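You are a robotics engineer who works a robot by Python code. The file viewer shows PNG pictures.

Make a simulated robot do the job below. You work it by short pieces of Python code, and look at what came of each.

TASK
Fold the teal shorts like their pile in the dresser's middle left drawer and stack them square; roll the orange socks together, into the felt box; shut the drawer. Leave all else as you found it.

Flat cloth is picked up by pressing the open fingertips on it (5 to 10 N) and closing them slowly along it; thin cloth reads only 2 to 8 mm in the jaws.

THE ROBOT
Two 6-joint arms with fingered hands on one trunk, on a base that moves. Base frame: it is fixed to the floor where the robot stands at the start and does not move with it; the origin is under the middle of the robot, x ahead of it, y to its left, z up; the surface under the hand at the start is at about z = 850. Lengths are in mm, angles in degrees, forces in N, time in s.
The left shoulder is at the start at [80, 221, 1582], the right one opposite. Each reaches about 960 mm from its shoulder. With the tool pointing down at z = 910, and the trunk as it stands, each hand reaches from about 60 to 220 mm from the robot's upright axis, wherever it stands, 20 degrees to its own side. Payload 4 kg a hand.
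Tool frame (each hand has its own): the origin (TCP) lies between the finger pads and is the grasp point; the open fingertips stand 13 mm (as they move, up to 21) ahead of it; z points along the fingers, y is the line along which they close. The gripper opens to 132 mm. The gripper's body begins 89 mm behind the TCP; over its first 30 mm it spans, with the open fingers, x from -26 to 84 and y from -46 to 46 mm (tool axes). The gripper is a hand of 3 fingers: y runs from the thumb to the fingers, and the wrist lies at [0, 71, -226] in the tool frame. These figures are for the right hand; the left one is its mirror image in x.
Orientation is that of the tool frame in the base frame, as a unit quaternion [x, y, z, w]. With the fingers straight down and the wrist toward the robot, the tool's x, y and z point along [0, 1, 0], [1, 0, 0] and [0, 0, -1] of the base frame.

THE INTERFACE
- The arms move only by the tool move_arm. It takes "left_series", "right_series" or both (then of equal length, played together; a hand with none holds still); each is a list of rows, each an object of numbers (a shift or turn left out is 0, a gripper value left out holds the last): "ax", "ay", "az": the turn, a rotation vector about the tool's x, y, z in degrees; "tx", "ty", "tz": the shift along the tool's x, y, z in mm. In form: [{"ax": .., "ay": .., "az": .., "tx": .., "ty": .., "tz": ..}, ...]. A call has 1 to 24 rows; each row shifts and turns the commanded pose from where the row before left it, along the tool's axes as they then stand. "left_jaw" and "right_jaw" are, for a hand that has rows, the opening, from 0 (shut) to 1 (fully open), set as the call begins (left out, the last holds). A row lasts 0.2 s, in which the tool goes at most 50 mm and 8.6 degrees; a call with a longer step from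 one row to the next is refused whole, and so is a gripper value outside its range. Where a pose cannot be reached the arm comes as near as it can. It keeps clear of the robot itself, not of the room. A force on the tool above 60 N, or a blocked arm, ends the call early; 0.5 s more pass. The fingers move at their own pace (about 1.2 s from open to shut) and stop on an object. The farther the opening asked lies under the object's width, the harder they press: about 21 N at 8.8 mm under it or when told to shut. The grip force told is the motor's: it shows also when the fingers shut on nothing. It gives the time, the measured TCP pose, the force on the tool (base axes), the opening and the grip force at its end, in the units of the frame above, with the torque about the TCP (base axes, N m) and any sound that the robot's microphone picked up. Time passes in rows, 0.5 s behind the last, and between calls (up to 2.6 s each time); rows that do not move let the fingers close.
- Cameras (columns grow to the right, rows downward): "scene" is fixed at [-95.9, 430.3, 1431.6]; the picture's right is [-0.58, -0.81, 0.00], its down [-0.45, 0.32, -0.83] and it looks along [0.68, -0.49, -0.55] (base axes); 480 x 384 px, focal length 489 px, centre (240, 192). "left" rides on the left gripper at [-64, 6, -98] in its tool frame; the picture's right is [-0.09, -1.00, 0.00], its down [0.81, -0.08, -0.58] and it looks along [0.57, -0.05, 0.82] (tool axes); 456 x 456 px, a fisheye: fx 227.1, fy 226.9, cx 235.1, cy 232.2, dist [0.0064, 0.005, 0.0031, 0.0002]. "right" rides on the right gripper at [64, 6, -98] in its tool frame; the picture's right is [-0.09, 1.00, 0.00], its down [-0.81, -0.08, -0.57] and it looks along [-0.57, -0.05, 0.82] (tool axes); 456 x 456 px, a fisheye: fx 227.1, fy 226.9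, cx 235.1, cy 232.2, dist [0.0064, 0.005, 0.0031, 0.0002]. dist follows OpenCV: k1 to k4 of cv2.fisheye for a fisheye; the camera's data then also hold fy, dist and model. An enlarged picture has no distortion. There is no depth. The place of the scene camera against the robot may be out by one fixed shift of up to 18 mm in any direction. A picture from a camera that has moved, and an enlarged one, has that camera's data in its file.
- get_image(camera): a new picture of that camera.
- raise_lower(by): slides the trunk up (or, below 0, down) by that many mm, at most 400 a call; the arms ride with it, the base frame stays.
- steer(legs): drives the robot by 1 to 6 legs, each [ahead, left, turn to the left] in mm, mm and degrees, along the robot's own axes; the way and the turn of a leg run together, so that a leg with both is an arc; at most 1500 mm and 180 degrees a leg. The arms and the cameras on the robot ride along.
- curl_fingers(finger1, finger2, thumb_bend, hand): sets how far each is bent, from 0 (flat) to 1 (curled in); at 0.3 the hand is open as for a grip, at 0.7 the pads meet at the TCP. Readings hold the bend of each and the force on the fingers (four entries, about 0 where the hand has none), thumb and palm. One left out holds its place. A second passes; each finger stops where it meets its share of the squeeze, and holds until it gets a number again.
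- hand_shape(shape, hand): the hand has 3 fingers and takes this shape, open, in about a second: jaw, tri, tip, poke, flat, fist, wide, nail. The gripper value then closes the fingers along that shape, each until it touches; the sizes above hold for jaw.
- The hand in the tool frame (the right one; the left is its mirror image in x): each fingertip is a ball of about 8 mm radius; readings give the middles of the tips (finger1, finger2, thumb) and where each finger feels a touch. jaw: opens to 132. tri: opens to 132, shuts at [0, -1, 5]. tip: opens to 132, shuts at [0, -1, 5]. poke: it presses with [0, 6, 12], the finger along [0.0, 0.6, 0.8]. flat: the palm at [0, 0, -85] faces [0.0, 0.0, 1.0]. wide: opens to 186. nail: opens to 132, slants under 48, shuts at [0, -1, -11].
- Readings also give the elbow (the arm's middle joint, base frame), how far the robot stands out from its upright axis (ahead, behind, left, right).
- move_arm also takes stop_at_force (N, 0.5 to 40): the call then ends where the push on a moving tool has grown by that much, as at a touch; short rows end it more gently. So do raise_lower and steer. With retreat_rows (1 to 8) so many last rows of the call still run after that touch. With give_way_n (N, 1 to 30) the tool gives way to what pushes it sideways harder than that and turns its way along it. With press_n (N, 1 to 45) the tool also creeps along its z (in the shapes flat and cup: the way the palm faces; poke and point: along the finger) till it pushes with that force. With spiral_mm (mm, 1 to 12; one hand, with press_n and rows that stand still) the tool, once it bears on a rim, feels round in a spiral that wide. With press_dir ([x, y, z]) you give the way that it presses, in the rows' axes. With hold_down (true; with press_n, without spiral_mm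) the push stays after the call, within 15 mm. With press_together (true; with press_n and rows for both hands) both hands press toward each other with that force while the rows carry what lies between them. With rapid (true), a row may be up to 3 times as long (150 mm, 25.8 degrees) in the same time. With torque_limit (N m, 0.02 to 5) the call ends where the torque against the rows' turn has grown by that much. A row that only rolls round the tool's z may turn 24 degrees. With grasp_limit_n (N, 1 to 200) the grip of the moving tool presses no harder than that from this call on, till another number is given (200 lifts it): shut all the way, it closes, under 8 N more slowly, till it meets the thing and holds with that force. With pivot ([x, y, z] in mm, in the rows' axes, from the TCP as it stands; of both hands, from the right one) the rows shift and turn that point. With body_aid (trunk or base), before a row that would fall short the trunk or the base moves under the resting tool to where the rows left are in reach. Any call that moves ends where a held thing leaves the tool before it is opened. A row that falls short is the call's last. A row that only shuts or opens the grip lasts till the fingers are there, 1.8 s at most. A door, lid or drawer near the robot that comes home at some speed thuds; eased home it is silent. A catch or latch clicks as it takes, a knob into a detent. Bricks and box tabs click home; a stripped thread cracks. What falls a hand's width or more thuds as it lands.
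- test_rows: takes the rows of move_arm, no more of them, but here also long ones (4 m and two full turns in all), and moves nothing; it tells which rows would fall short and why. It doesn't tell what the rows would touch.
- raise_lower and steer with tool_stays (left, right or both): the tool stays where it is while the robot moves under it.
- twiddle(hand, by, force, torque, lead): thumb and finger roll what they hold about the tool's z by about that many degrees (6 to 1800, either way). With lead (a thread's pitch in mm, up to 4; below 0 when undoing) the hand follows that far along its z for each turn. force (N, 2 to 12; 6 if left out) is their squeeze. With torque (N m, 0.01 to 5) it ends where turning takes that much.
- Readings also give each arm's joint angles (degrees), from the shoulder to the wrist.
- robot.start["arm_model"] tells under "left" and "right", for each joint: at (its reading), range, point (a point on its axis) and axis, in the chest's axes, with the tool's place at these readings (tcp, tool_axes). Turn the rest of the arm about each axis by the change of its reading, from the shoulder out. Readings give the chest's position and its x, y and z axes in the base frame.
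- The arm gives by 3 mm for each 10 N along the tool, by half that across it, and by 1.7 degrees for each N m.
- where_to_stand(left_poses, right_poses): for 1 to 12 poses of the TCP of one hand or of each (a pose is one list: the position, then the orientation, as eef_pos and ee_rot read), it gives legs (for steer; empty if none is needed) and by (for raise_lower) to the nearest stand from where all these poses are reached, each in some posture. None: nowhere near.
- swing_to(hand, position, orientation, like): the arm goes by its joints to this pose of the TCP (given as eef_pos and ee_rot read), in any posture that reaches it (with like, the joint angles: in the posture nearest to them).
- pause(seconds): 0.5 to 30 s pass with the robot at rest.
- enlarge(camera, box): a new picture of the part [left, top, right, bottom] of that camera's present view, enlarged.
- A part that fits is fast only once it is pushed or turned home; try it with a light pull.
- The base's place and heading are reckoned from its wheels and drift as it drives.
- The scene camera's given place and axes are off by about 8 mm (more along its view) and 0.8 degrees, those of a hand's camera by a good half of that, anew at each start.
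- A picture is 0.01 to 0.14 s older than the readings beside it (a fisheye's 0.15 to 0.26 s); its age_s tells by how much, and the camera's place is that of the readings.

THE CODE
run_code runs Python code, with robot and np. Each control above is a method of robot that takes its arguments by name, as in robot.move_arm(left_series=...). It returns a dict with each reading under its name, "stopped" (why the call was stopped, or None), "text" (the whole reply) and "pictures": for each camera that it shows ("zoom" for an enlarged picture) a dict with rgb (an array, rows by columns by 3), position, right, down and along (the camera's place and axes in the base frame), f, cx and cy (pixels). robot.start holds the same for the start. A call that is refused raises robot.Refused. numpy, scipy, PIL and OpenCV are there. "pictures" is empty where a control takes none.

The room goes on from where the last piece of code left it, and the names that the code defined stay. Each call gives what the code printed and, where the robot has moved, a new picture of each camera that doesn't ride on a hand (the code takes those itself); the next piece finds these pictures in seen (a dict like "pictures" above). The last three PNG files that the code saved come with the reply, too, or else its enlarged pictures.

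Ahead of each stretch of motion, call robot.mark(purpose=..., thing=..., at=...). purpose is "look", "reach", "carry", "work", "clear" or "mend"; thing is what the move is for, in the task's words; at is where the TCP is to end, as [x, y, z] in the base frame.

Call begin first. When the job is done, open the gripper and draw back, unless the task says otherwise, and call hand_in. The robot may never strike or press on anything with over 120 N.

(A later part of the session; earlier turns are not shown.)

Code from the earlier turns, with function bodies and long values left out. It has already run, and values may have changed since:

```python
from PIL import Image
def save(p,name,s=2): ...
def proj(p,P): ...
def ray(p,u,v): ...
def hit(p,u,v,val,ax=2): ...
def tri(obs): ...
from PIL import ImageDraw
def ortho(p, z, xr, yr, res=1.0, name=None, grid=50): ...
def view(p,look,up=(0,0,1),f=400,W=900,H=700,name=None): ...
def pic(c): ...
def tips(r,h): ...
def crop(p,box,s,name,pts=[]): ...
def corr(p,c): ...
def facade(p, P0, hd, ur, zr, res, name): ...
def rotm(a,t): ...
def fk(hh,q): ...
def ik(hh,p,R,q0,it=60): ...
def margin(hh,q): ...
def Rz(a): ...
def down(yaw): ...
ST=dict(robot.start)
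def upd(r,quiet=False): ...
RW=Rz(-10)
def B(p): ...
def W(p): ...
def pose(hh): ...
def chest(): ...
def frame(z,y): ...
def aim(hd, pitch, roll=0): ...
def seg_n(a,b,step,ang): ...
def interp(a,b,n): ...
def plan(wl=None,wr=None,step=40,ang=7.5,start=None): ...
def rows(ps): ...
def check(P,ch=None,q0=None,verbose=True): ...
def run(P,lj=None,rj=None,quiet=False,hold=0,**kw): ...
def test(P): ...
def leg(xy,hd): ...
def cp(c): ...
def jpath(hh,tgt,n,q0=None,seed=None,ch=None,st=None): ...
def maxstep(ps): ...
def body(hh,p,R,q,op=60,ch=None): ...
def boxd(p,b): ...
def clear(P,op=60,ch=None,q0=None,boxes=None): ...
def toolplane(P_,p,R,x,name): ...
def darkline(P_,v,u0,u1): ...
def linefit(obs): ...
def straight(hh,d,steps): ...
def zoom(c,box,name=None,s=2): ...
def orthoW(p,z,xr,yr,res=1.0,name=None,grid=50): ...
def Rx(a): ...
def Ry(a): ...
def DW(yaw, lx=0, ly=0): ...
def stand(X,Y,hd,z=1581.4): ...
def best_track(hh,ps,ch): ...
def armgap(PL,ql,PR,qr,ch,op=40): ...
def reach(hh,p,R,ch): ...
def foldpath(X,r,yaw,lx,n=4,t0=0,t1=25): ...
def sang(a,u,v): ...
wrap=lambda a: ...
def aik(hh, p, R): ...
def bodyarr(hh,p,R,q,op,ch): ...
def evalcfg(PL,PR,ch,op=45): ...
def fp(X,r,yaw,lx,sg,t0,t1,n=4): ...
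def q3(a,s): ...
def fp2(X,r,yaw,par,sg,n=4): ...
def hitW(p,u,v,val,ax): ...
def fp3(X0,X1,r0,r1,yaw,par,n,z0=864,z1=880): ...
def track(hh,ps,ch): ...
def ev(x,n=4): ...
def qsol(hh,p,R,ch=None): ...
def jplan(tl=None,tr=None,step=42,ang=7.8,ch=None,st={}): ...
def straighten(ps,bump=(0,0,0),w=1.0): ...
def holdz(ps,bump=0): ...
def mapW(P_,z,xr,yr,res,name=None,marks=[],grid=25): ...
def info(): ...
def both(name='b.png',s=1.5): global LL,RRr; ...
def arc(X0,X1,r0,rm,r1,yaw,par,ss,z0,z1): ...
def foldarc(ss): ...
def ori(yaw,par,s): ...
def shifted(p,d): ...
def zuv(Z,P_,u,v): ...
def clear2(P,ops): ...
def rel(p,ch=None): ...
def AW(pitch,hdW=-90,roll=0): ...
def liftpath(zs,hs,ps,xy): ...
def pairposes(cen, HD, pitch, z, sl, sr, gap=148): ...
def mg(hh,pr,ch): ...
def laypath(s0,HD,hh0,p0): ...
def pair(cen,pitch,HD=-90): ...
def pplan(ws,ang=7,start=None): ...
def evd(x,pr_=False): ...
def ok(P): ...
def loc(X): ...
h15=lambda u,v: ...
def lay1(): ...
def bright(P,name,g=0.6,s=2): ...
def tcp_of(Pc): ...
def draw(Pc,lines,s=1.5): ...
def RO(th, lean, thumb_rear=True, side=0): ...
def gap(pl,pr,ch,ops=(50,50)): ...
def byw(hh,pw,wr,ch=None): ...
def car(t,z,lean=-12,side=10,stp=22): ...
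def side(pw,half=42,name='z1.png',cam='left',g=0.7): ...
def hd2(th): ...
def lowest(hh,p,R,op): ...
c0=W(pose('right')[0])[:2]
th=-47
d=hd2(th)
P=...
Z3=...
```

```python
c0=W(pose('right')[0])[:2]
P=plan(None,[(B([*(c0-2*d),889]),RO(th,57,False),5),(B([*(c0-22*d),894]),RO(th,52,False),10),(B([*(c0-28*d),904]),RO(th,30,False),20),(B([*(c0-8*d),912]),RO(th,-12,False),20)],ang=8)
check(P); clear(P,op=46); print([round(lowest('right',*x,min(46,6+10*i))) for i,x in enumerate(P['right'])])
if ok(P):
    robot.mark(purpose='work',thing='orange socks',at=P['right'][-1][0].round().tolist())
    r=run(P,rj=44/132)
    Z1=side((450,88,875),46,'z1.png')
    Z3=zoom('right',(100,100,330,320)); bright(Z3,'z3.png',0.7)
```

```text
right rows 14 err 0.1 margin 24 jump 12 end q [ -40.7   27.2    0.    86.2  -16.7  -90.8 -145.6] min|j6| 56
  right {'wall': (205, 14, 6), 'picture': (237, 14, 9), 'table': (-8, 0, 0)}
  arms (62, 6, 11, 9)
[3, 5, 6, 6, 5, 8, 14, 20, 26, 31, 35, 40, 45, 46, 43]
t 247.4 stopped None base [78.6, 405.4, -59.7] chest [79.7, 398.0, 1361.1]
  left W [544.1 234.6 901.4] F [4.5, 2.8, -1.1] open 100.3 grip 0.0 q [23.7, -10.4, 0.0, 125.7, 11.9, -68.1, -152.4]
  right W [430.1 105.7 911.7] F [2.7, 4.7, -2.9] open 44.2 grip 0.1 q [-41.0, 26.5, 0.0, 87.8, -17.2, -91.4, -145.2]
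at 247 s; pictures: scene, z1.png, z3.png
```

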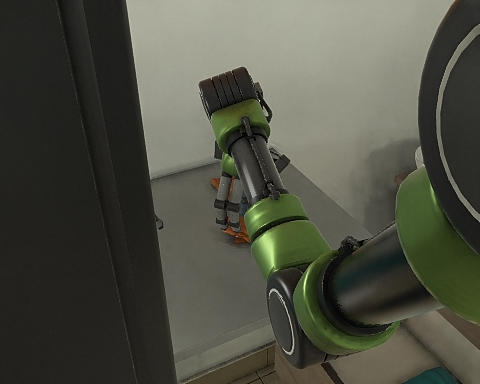

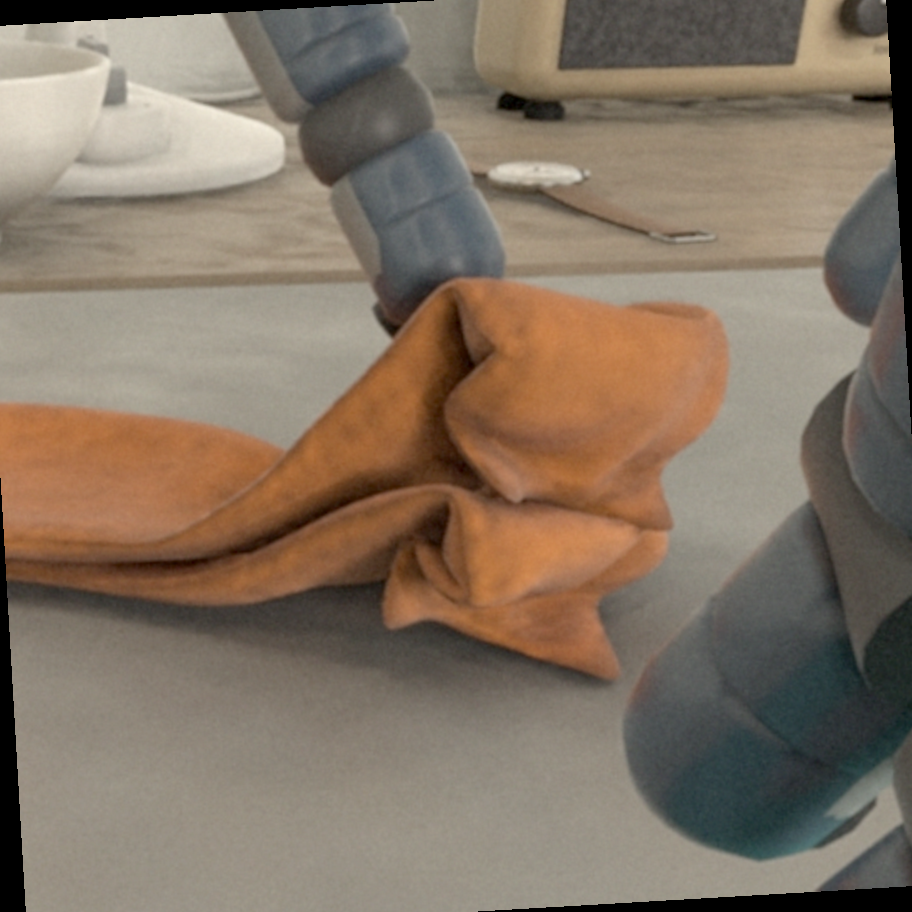

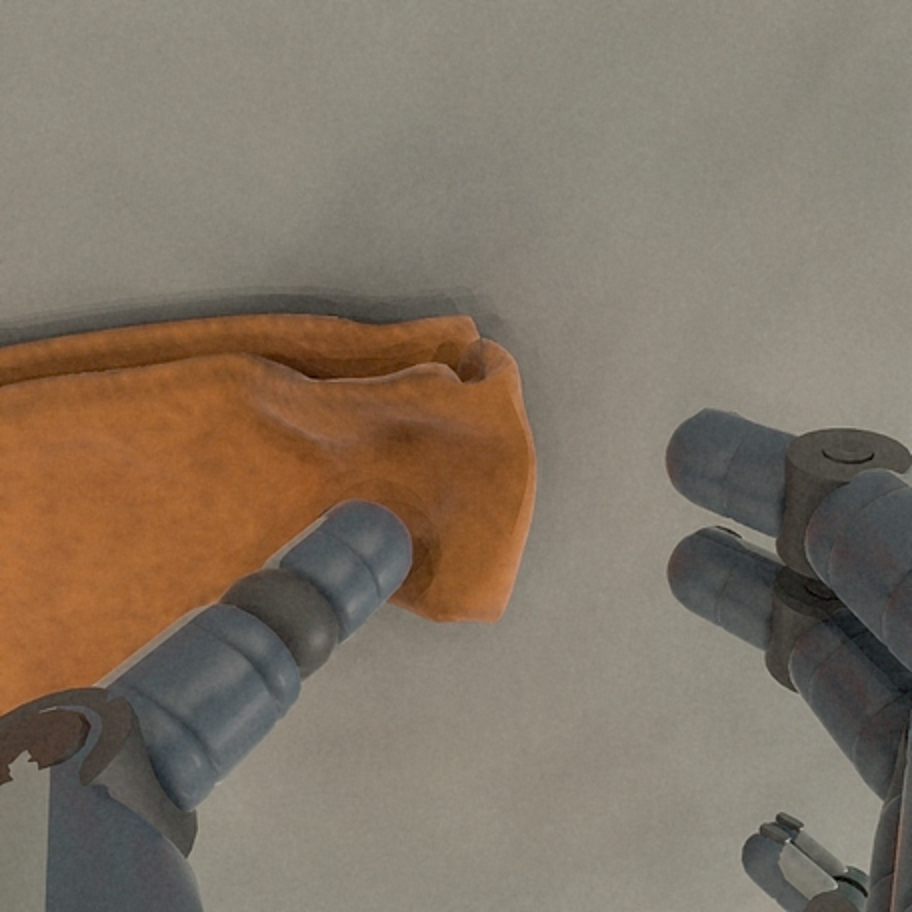

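```python
import cv2
def mapV(Pc,o,th,noff,sr=(-60,90),zr=(840,930),res=0.18,name=None,dig=None,g=0.7):
    d=hd2(th); n=np.array([-d[1],d[0]]); s=np.arange(sr[1],sr[0],-res); z=np.arange(zr[1],zr[0],-res); Sg,Zg=np.meshgrid(s,z)
    Pw=np.stack([o[0]+Sg*d[0]+noff*n[0],o[1]+Sg*d[1]+noff*n[1],Zg],-1); Pb=Pw@RW.T-Pc['position']
    x=Pb@Pc['right'];y=Pb@Pc['down'];w=Pb@Pc['along']
    u=Pc['cx']+Pc['f']*x/w; v=Pc['cy']+Pc['f']*y/w
    im=cv2.remap(Pc['rgb'],u.astype(np.float32),v.astype(np.float32),cv2.INTER_CUBIC); I=Image.fromarray((255*(im/255.)**g).astype(np.uint8)); D=ImageDraw.Draw(I)
    for s_ in range(-100,200,10):
        if sr[0]<s_<sr[1]: uu=(sr[1]-s_)/res; D.line([uu,0,uu,8 if s_%50 else I.height],fill=(255,255,0)); D.text((uu+2,10),str(s_),fill=(0,0,255))
    for z_ in range(850,zr[1],10):
        vv=(zr[1]-z_)/res; D.line([0,vv,8 if z_%50 else I.width,vv],fill=(255,255,0)); D.text((10,vv-5),str(z_),fill=(0,0,255))
    for s_,z_,r_ in (dig or []): uu=(sr[1]-s_)/res; vv=(zr[1]-z_)/res; D.ellipse([uu-r_/res,vv-r_/res,uu+r_/res,vv+r_/res],outline=(255,0,0))
    if name: I.save(name)
    return I
O=np.array([440,95.])
mapV(Z1,O,th,27,(-45,70),name='m0.png')
Zr=zoom('right',(60,120,300,330))
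I=mapW(Zr,885,(380,560),(-20,160),0.35,marks=[O]); J=mapW(Zr,858,(380,560),(-20,160),0.35,marks=[O])
a=np.hstack([np.array(I),np.array(J)]); Image.fromarray((255*(a/255.)**0.8).astype(np.uint8)).save('m1.png')
```

```text
at 247 s; pictures: m0.png, m1.png
```

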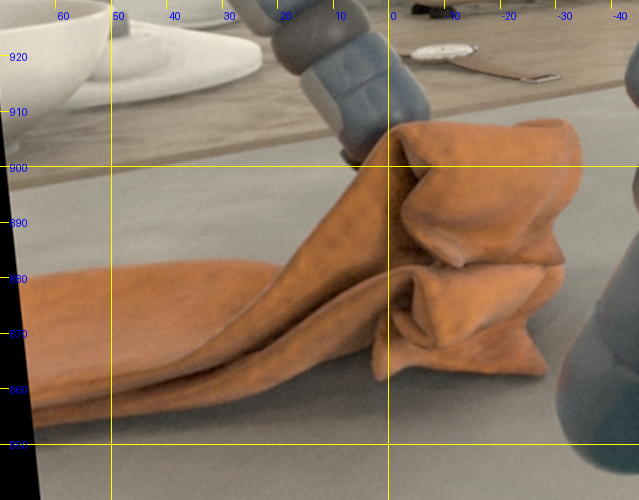

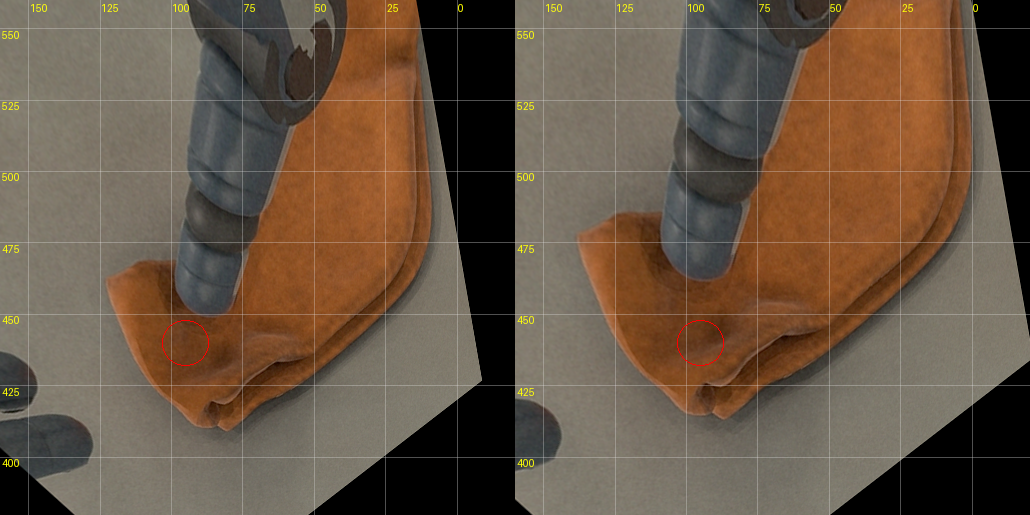

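```python
def SP(s,z,lean,stp=20,n=0,t=None):
    t=th if t is None else t; d_=hd2(th); return (B([*(O+s*d_+n*np.array([-d_[1],d_[0]])),z]),RO(t,lean,False),stp)
P=plan(None,[SP(-3,904,-30),SP(2,889,-42,10)],ang=8)
check(P); clear(P,op=50); print([round(lowest('right',*x,50)) for x in P['right']])
if ok(P):
    robot.mark(purpose='work',thing='orange socks',at=SP(-2,877,-42)[0].round().tolist())
    r=run(P,rj=50/132,quiet=True)
    Za=side((445,92,875),46,'z1.png')
    P=plan(None,[SP(-2,877,-42,4)])
    r=run(P,rj=0,hold=2,grasp_limit_n=9); print(ST['right_fingertips'])
    Z1=side((445,92,875),46,'z2.png')
    Z3=zoom('right',(100,100,330,320)); bright(Z3,'z3.png',0.7)
```

```text
right rows 5 err 0.1 margin 20 jump 13 end q [ -33.2   48.     0.    42.5    1.1  -92.2 -149.4] min|j6| 91
  right {'wall': (131, 5, 9), 'picture': (191, 4, 9), 'table': (4, 5, 2)}
  arms (111, 0, 0, 1)
[43, 37, 31, 26, 15, 5]
t 250.9 stopped None base [78.6, 405.4, -59.7] chest [80.0, 397.7, 1361.1]
  left W [544.2 234.6 901.3] F [4.8, 3.1, -1.3] open 100.3 grip 0.0 q [23.7, -10.4, 0.0, 125.8, 12.0, -68.1, -152.4]
  right W [437.8  96.2 876.4] F [2.5, 4.7, -2.6] open 2.3 grip 0.0 q [-33.5, 45.8, 0.0, 44.9, 1.1, -92.2, -149.3]
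[[12.2, 10.3, 5.8], [-12.8, 10.2, 5.9], [-0.5, -10.3, 3.4]]
at 251 s; pictures: scene, z1.png, z2.png, z3.png
```

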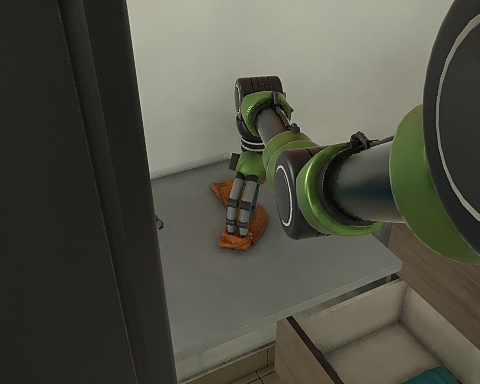

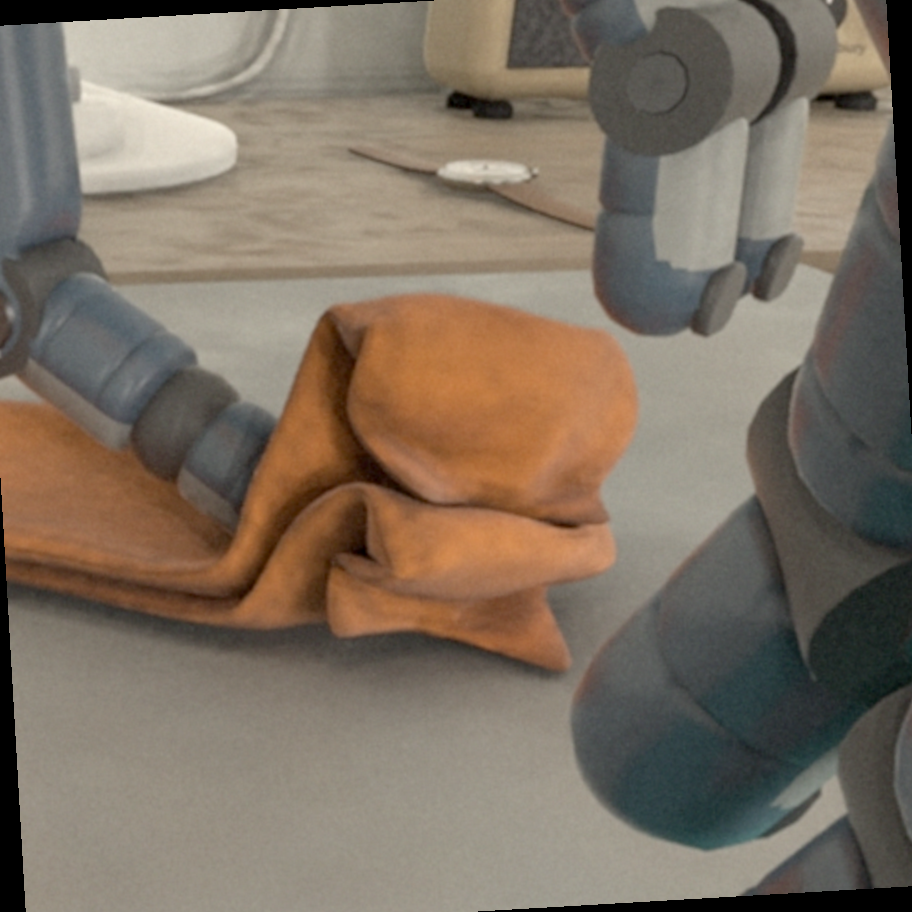

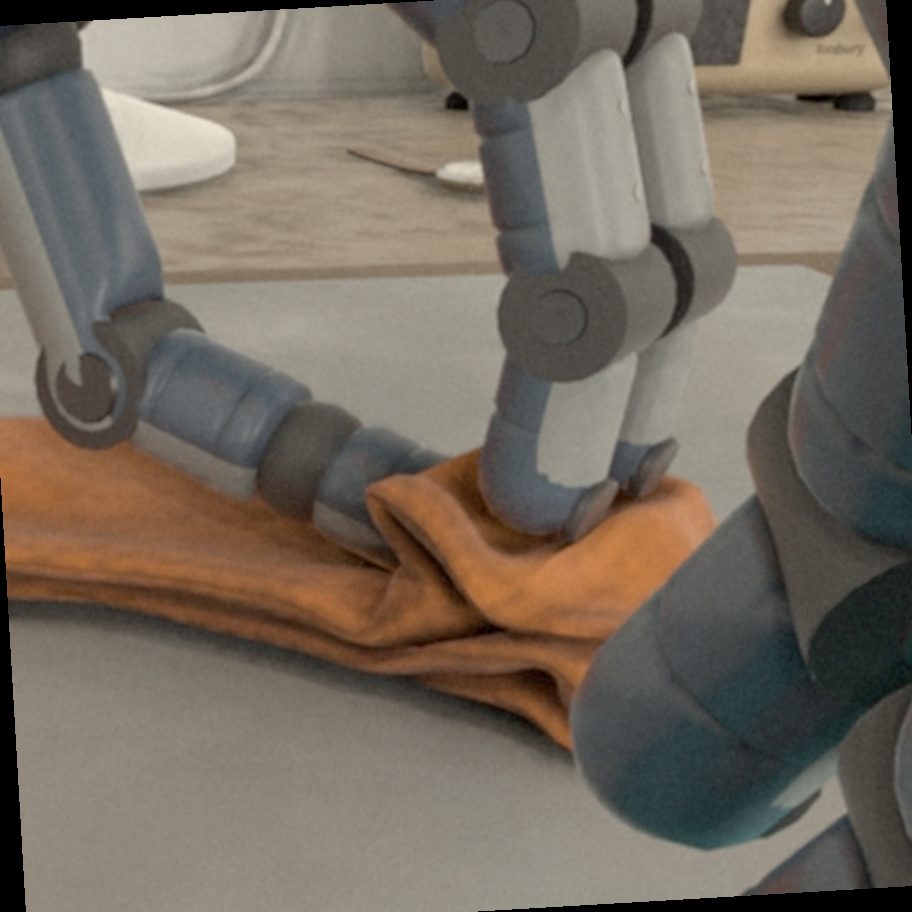

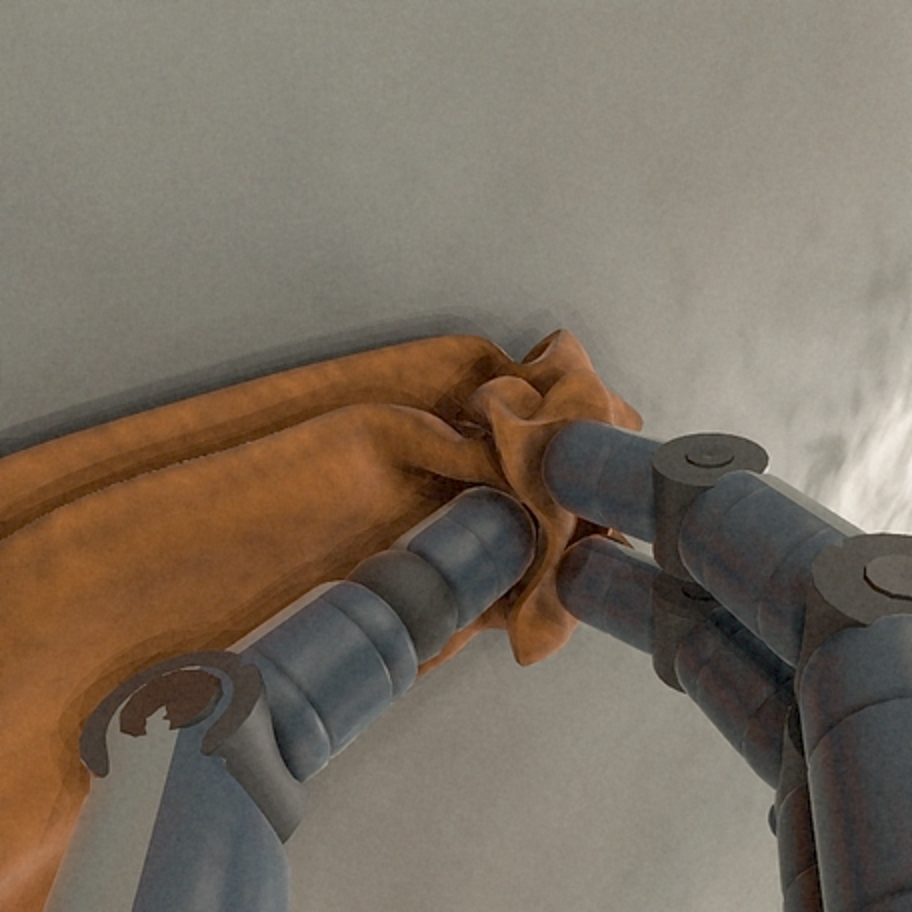

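```python
ZS=zoom('scene',(200,175,290,260)); save(ZS,'z1.png',2)
mapV(Z1,O,th,27,(-45,70),name='m0.png')
I=mapW(Z3,860,(380,560),(-20,160),0.35,marks=[O]); J=mapW(shifted(ZS,(-15,-12,0)),860,(380,560),(-20,160),0.35,marks=[O])
a=np.hstack([np.array(I),np.array(J)]); Image.fromarray((255*(a/255.)**0.8).astype(np.uint8)).save('m1.png')
```

```text
at 251 s; pictures: z1.png, m0.png, m1.png
```

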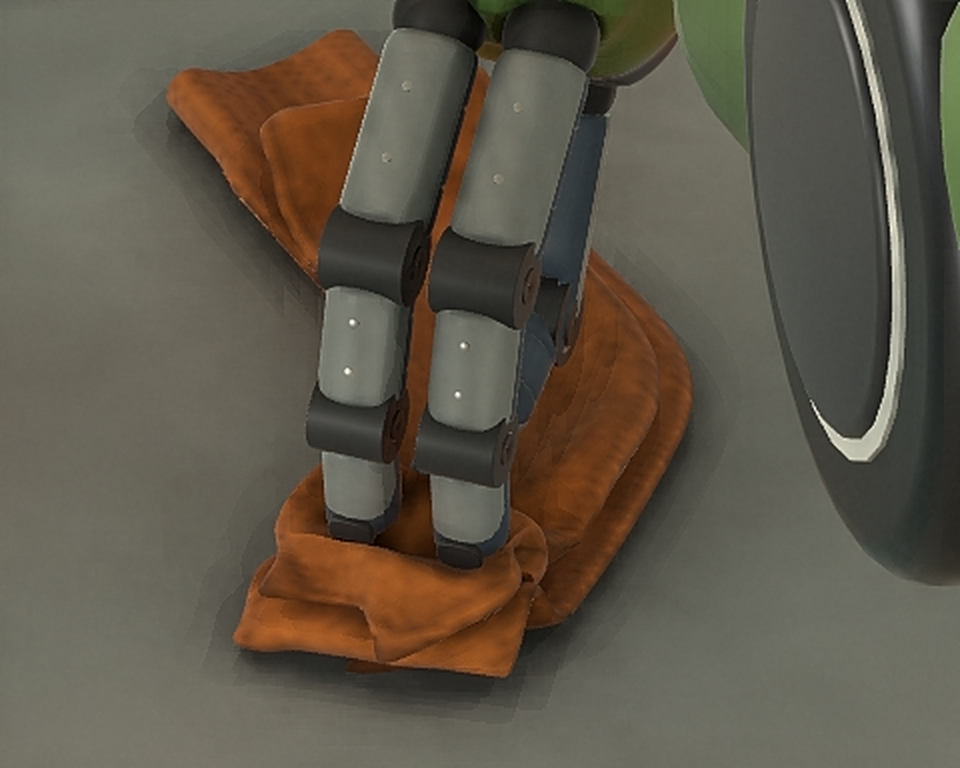

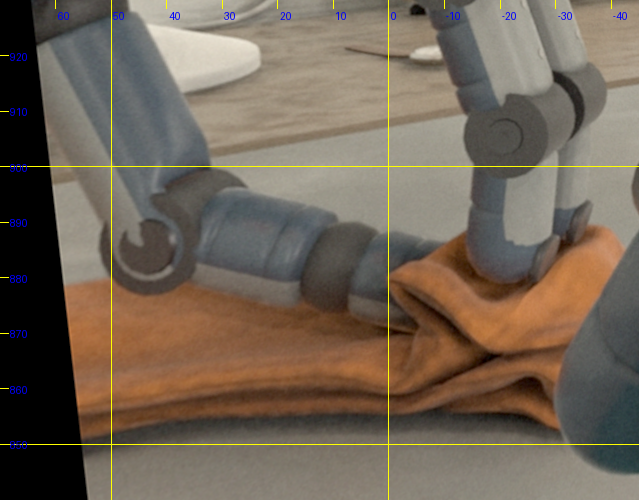

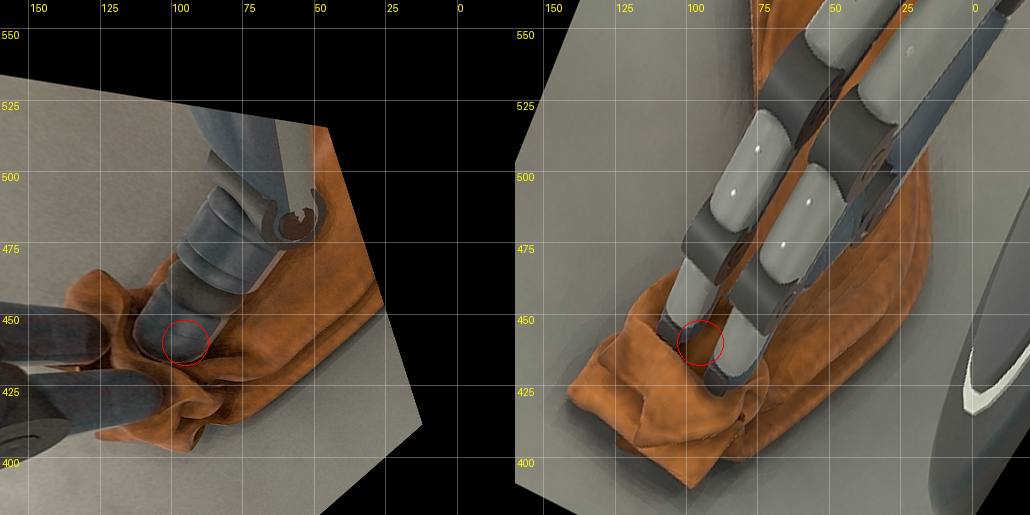

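```python
P=plan(None,[SP(0,886,-42,5),SP(10,908,-34,12),SP(-12,922,-5,20),SP(-42,916,28,20)],ang=8)
check(P); clear(P,op=50); print([round(lowest('right',*x,min(54,4+16*i))) for i,x in enumerate(P['right'])])
ch=chest()
for s_ in (-30,-10,10,30):
    print(s_,[[round(mg('right',SP(s_,885,l,t=t)[:2],ch)[0]) for l in (-65,-55,-45)] for t in (-60,-47,-35)])
if ok(P):
    robot.mark(purpose='mend',thing='orange socks',at=SP(-35,889,45)[0].round().tolist())
    r=run(P,rj=54/132)
    Z1=side((432,102,875),46,'z1.png'); mapV(Z1,O,th,27,(-55,60),name='m0.png')
    Z3=zoom('right',(60,100,300,320)); bright(Z3,'z3.png',0.7)
```

```text
right rows 14 err 0.2 margin 20 jump 12 end q [ -55.9    6.1    0.   105.2  -53.4  -67.6 -126.2] min|j6| 68
  right {'wall': (133, 2, 9), 'picture': (180, 5, 9), 'table': (-8, 0, 2)}
  arms (74, 14, 10, 9)
[8, 8, 7, 10, 18, 27, 34, 41, 49, 57, 57, 52, 47, 42, 37]
-30 [[-4, 18, 16], [-24, 19, 18], [-38, 0, 13]]
-10 [[-21, 21, 19], [-40, -5, 22], [-54, -16, 12]]
10 [[-37, -4, 23], [-57, -21, 21], [-70, -32, 7]]
30 [[-54, -21, 21], [-73, -37, -1], [-87, -49, -9]]
t 254.6 stopped None base [78.6, 405.4, -59.7] chest [78.8, 398.7, 1361.1]
  left W [544.1 234.4 901.3] F [4.6, 3.0, -1.4] open 100.3 grip 0.0 q [23.6, -10.3, 0.0, 125.6, 11.9, -68.0, -152.3]
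  right W [411.8 125.8 917. ] F [3.0, 4.0, -2.1] open 54.1 grip 0.2 q [-56.2, 5.9, 0.0, 105.8, -53.8, -68.0, -125.9]
at 255 s; pictures: scene, z1.png, m0.png, z3.png
```

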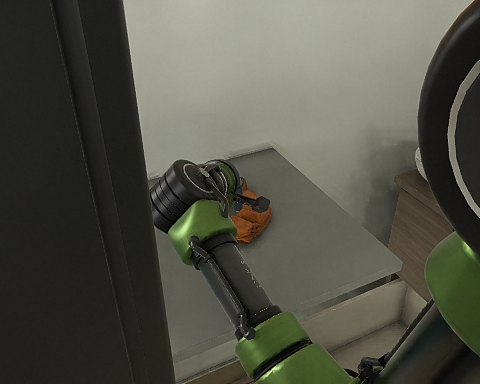

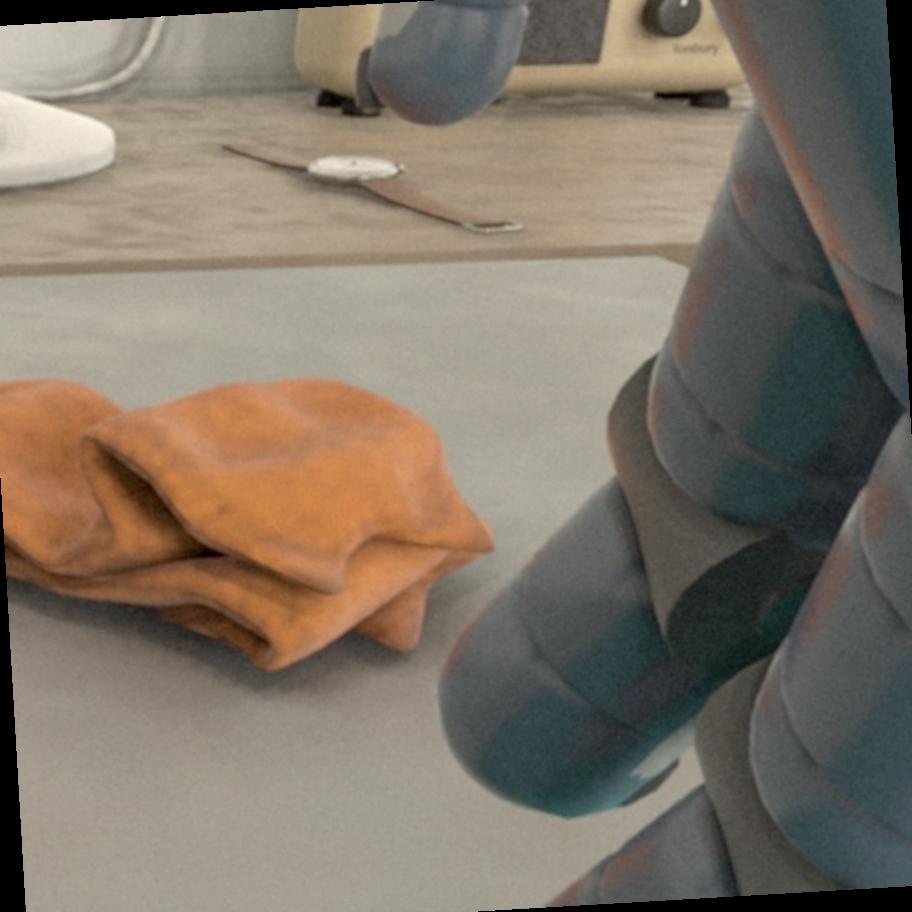

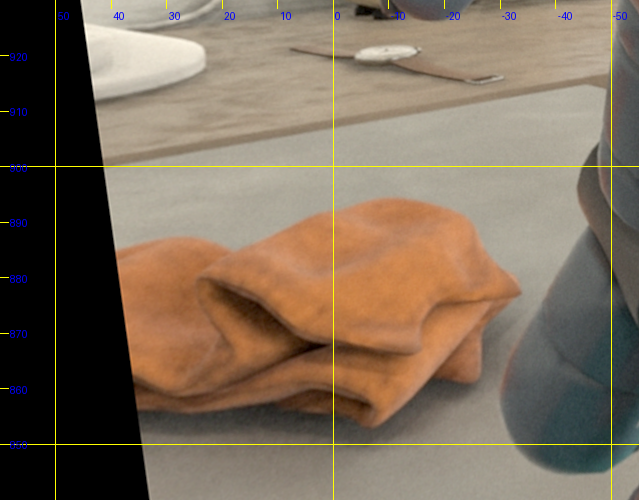

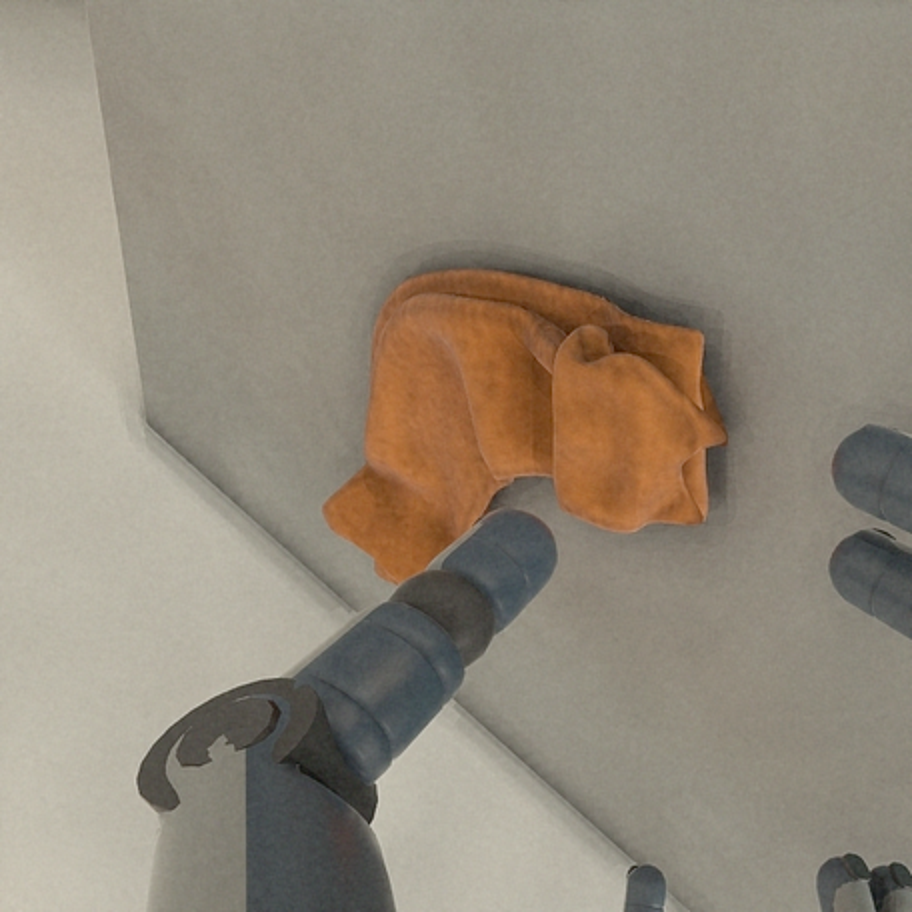

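```python
Zr=zoom('right',(110,140,280,290))
ZS=zoom('scene',(200,165,290,255)); save(ZS,'z1.png',2)
I=mapW(Zr,858,(390,670),(-30,170),0.35,marks=[O]); J=mapW(Zr,875,(390,670),(-30,170),0.35,marks=[O])
a=np.hstack([np.array(I),np.array(J)]); Image.fromarray((255*(a/255.)**0.8).astype(np.uint8)).save('m1.png')
Z2=side((530,70,865),95,'z2.png')
```

```text
at 255 s; pictures: z1.png, m1.png, z2.png
```

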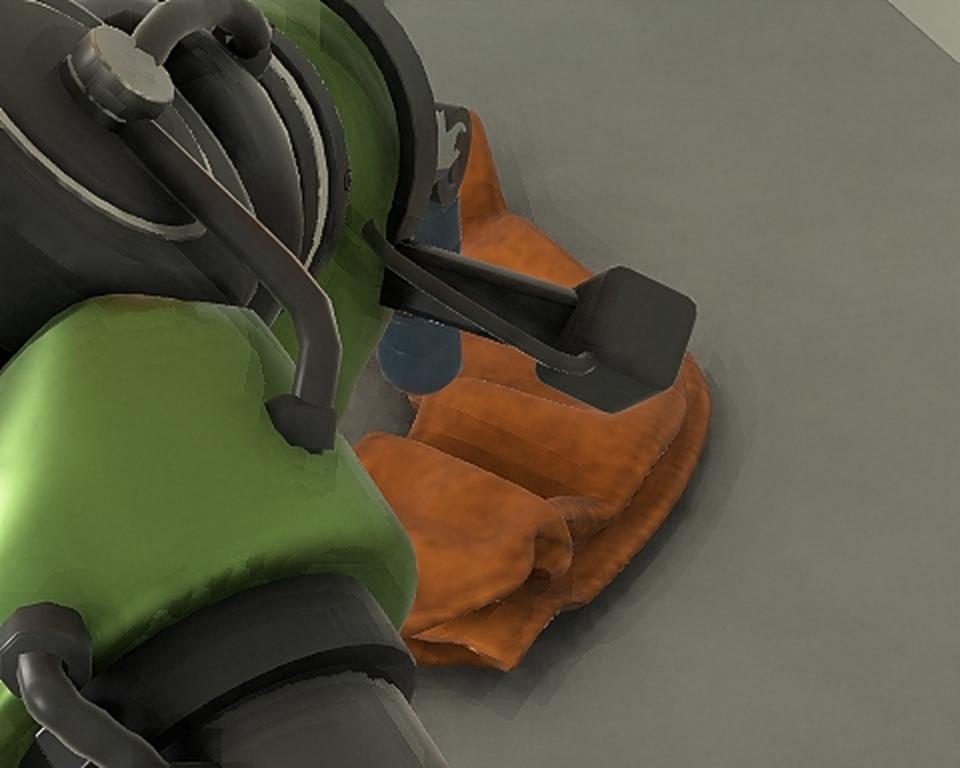

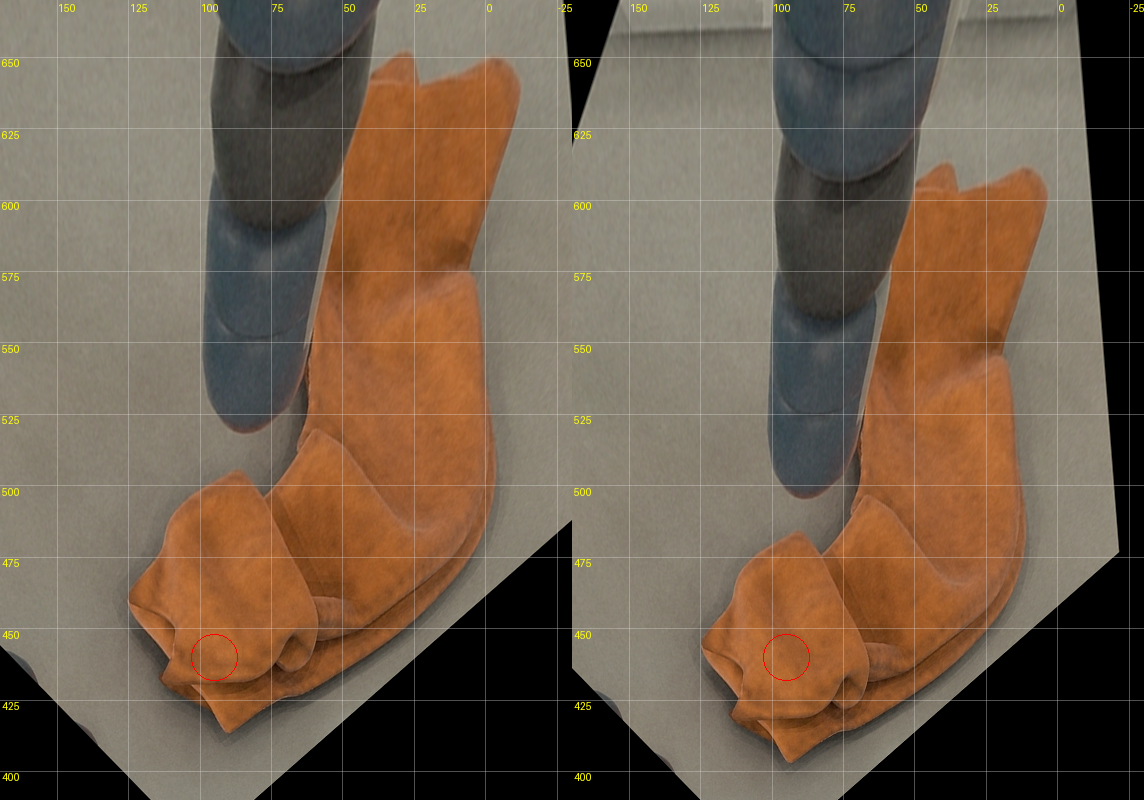

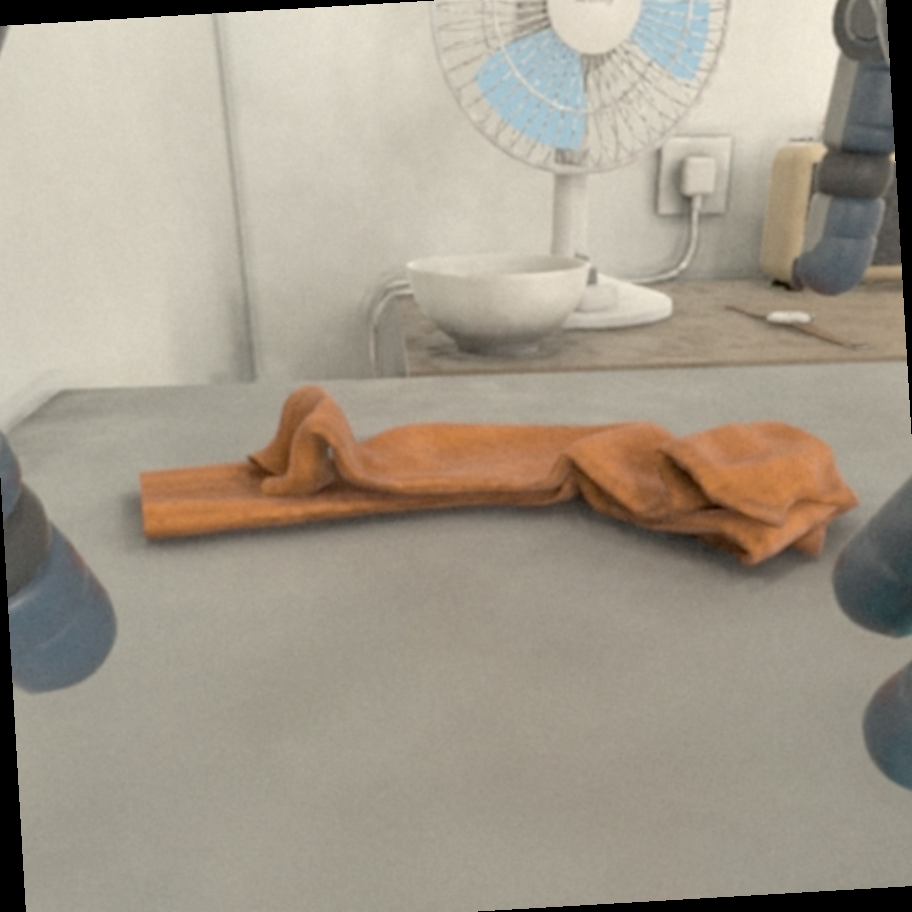

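```python
P=plan(None,[SP(-8,908,6,16),SP(3,890,0,12),SP(3,871,0,10)],ang=8)
check(P); print([round(lowest('right',*x,48)) for x in P['right']])
if ok(P):
    robot.mark(purpose='work',thing='orange socks',at=SP(20,867,0)[0].round().tolist())
    r=run(P,rj=47/132,quiet=True)
    r=upd(robot.move_arm(right_series=[{'tx':0}]*2,press_n=3),True)
    Za=side((445,92,875),46,'z1.png')
    r=upd(robot.move_arm(right_series=[{'ty':-5}]*3+[{'tx':0}]*3,right_jaw=0,press_n=3,grasp_limit_n=10)); print(ST['right_fingertips'])
    Z1=side((450,88,875),46,'z2.png')
    Z3=zoom('right',(120,130,330,310)); bright(Z3,'z3.png',0.7)
```

```text
right rows 7 err 0.1 margin 30 jump 9 end q [ -42.8   21.5    0.    86.5  -25.1  -76.7 -140.9] min|j6| 68
[39, 40, 41, 42, 34, 27, 18, 8]
t 259.3 stopped None base [78.7, 405.4, -59.7] chest [79.1, 398.5, 1361.2]
  left W [544.  234.6 901.4] F [4.6, 2.9, -1.3] open 100.3 grip 0.0 q [23.7, -10.3, 0.0, 125.6, 11.9, -68.0, -152.4]
  right W [453.2  81.4 867.4] F [3.7, 4.5, 4.3] open 0.0 grip 0.2 q [-42.1, 22.4, 0.0, 84.6, -25.3, -74.9, -141.3]
[[12.5, 6.7, 6.0], [-11.7, 8.6, 5.7], [0.5, -11.9, 5.5]]
at 260 s; pictures: scene, z1.png, z2.png, z3.png
```

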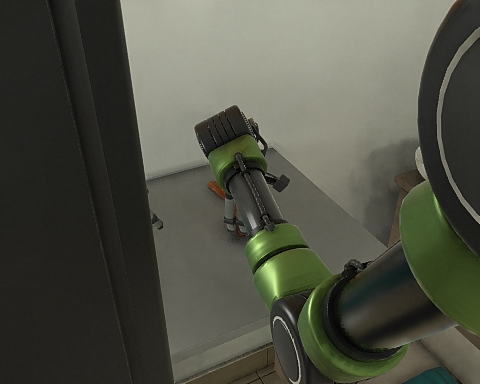

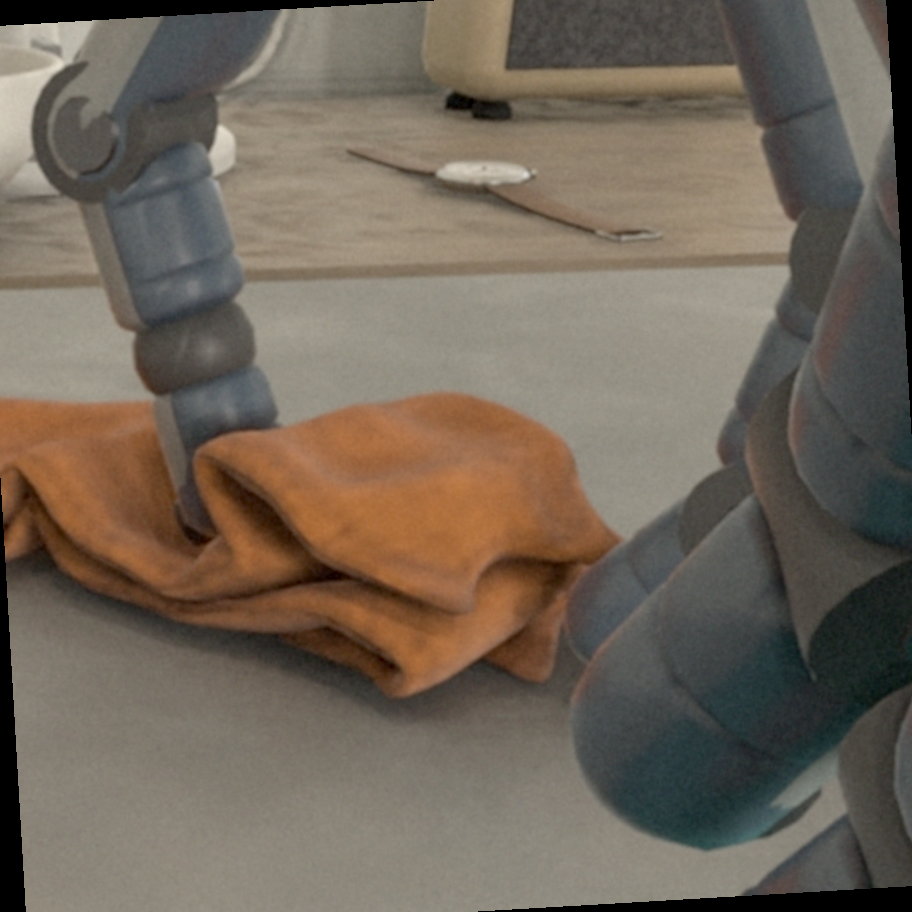

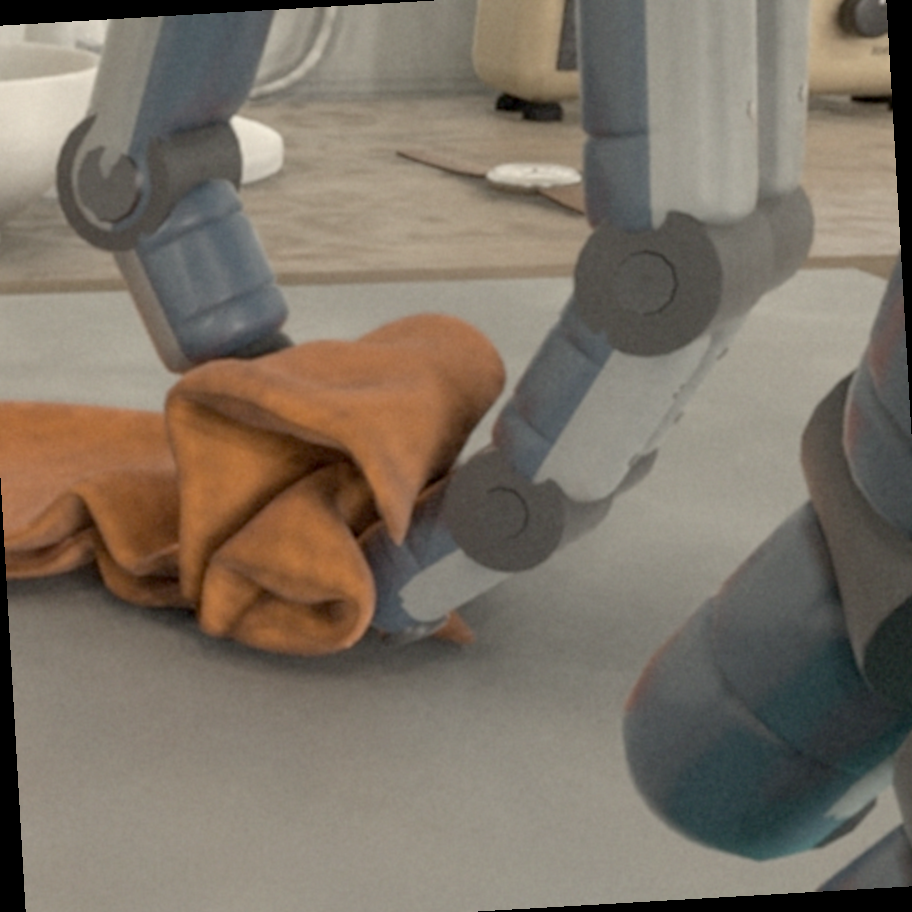

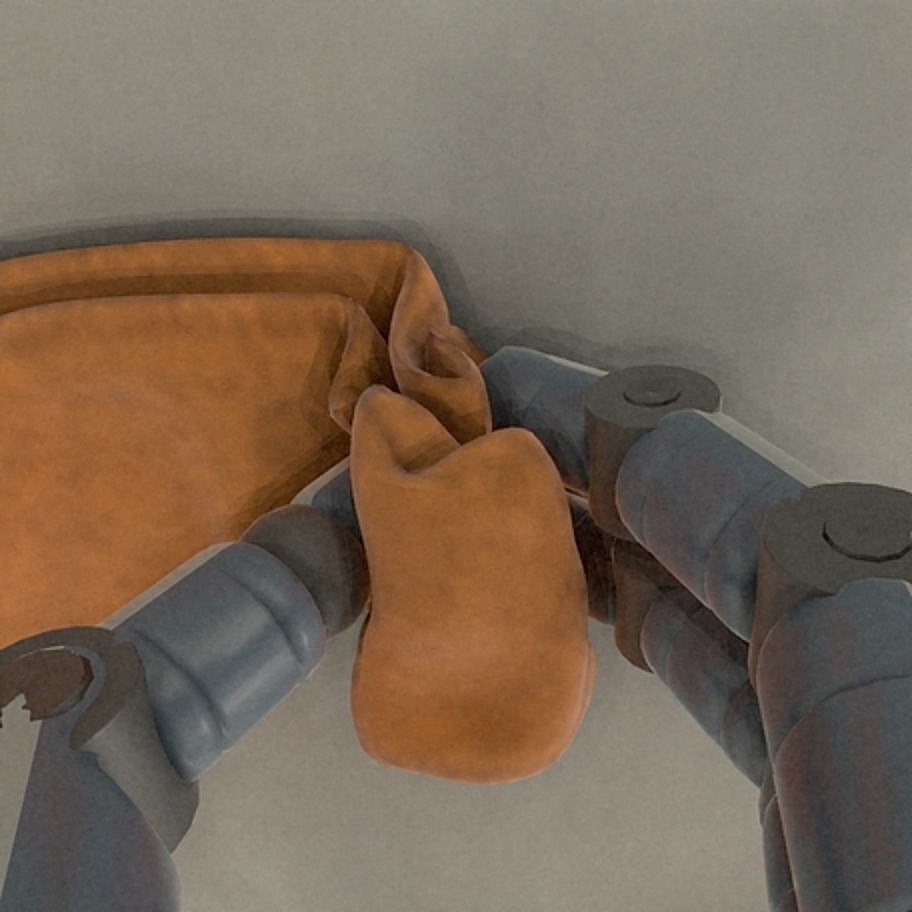

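```python
Z2=side((590,45,865),50,'z2.png')
O2=np.array([590,38.])
mapV(Z2,O2,0,26,(-50,70),name='m0.png')
Zr=zoom('right',(40,150,260,340))
I=mapW(Zr,858,(420,670),(-30,150),0.35,'m1.png',marks=[O2])
```

```text
at 260 s; pictures: z2.png, m0.png, m1.png
```

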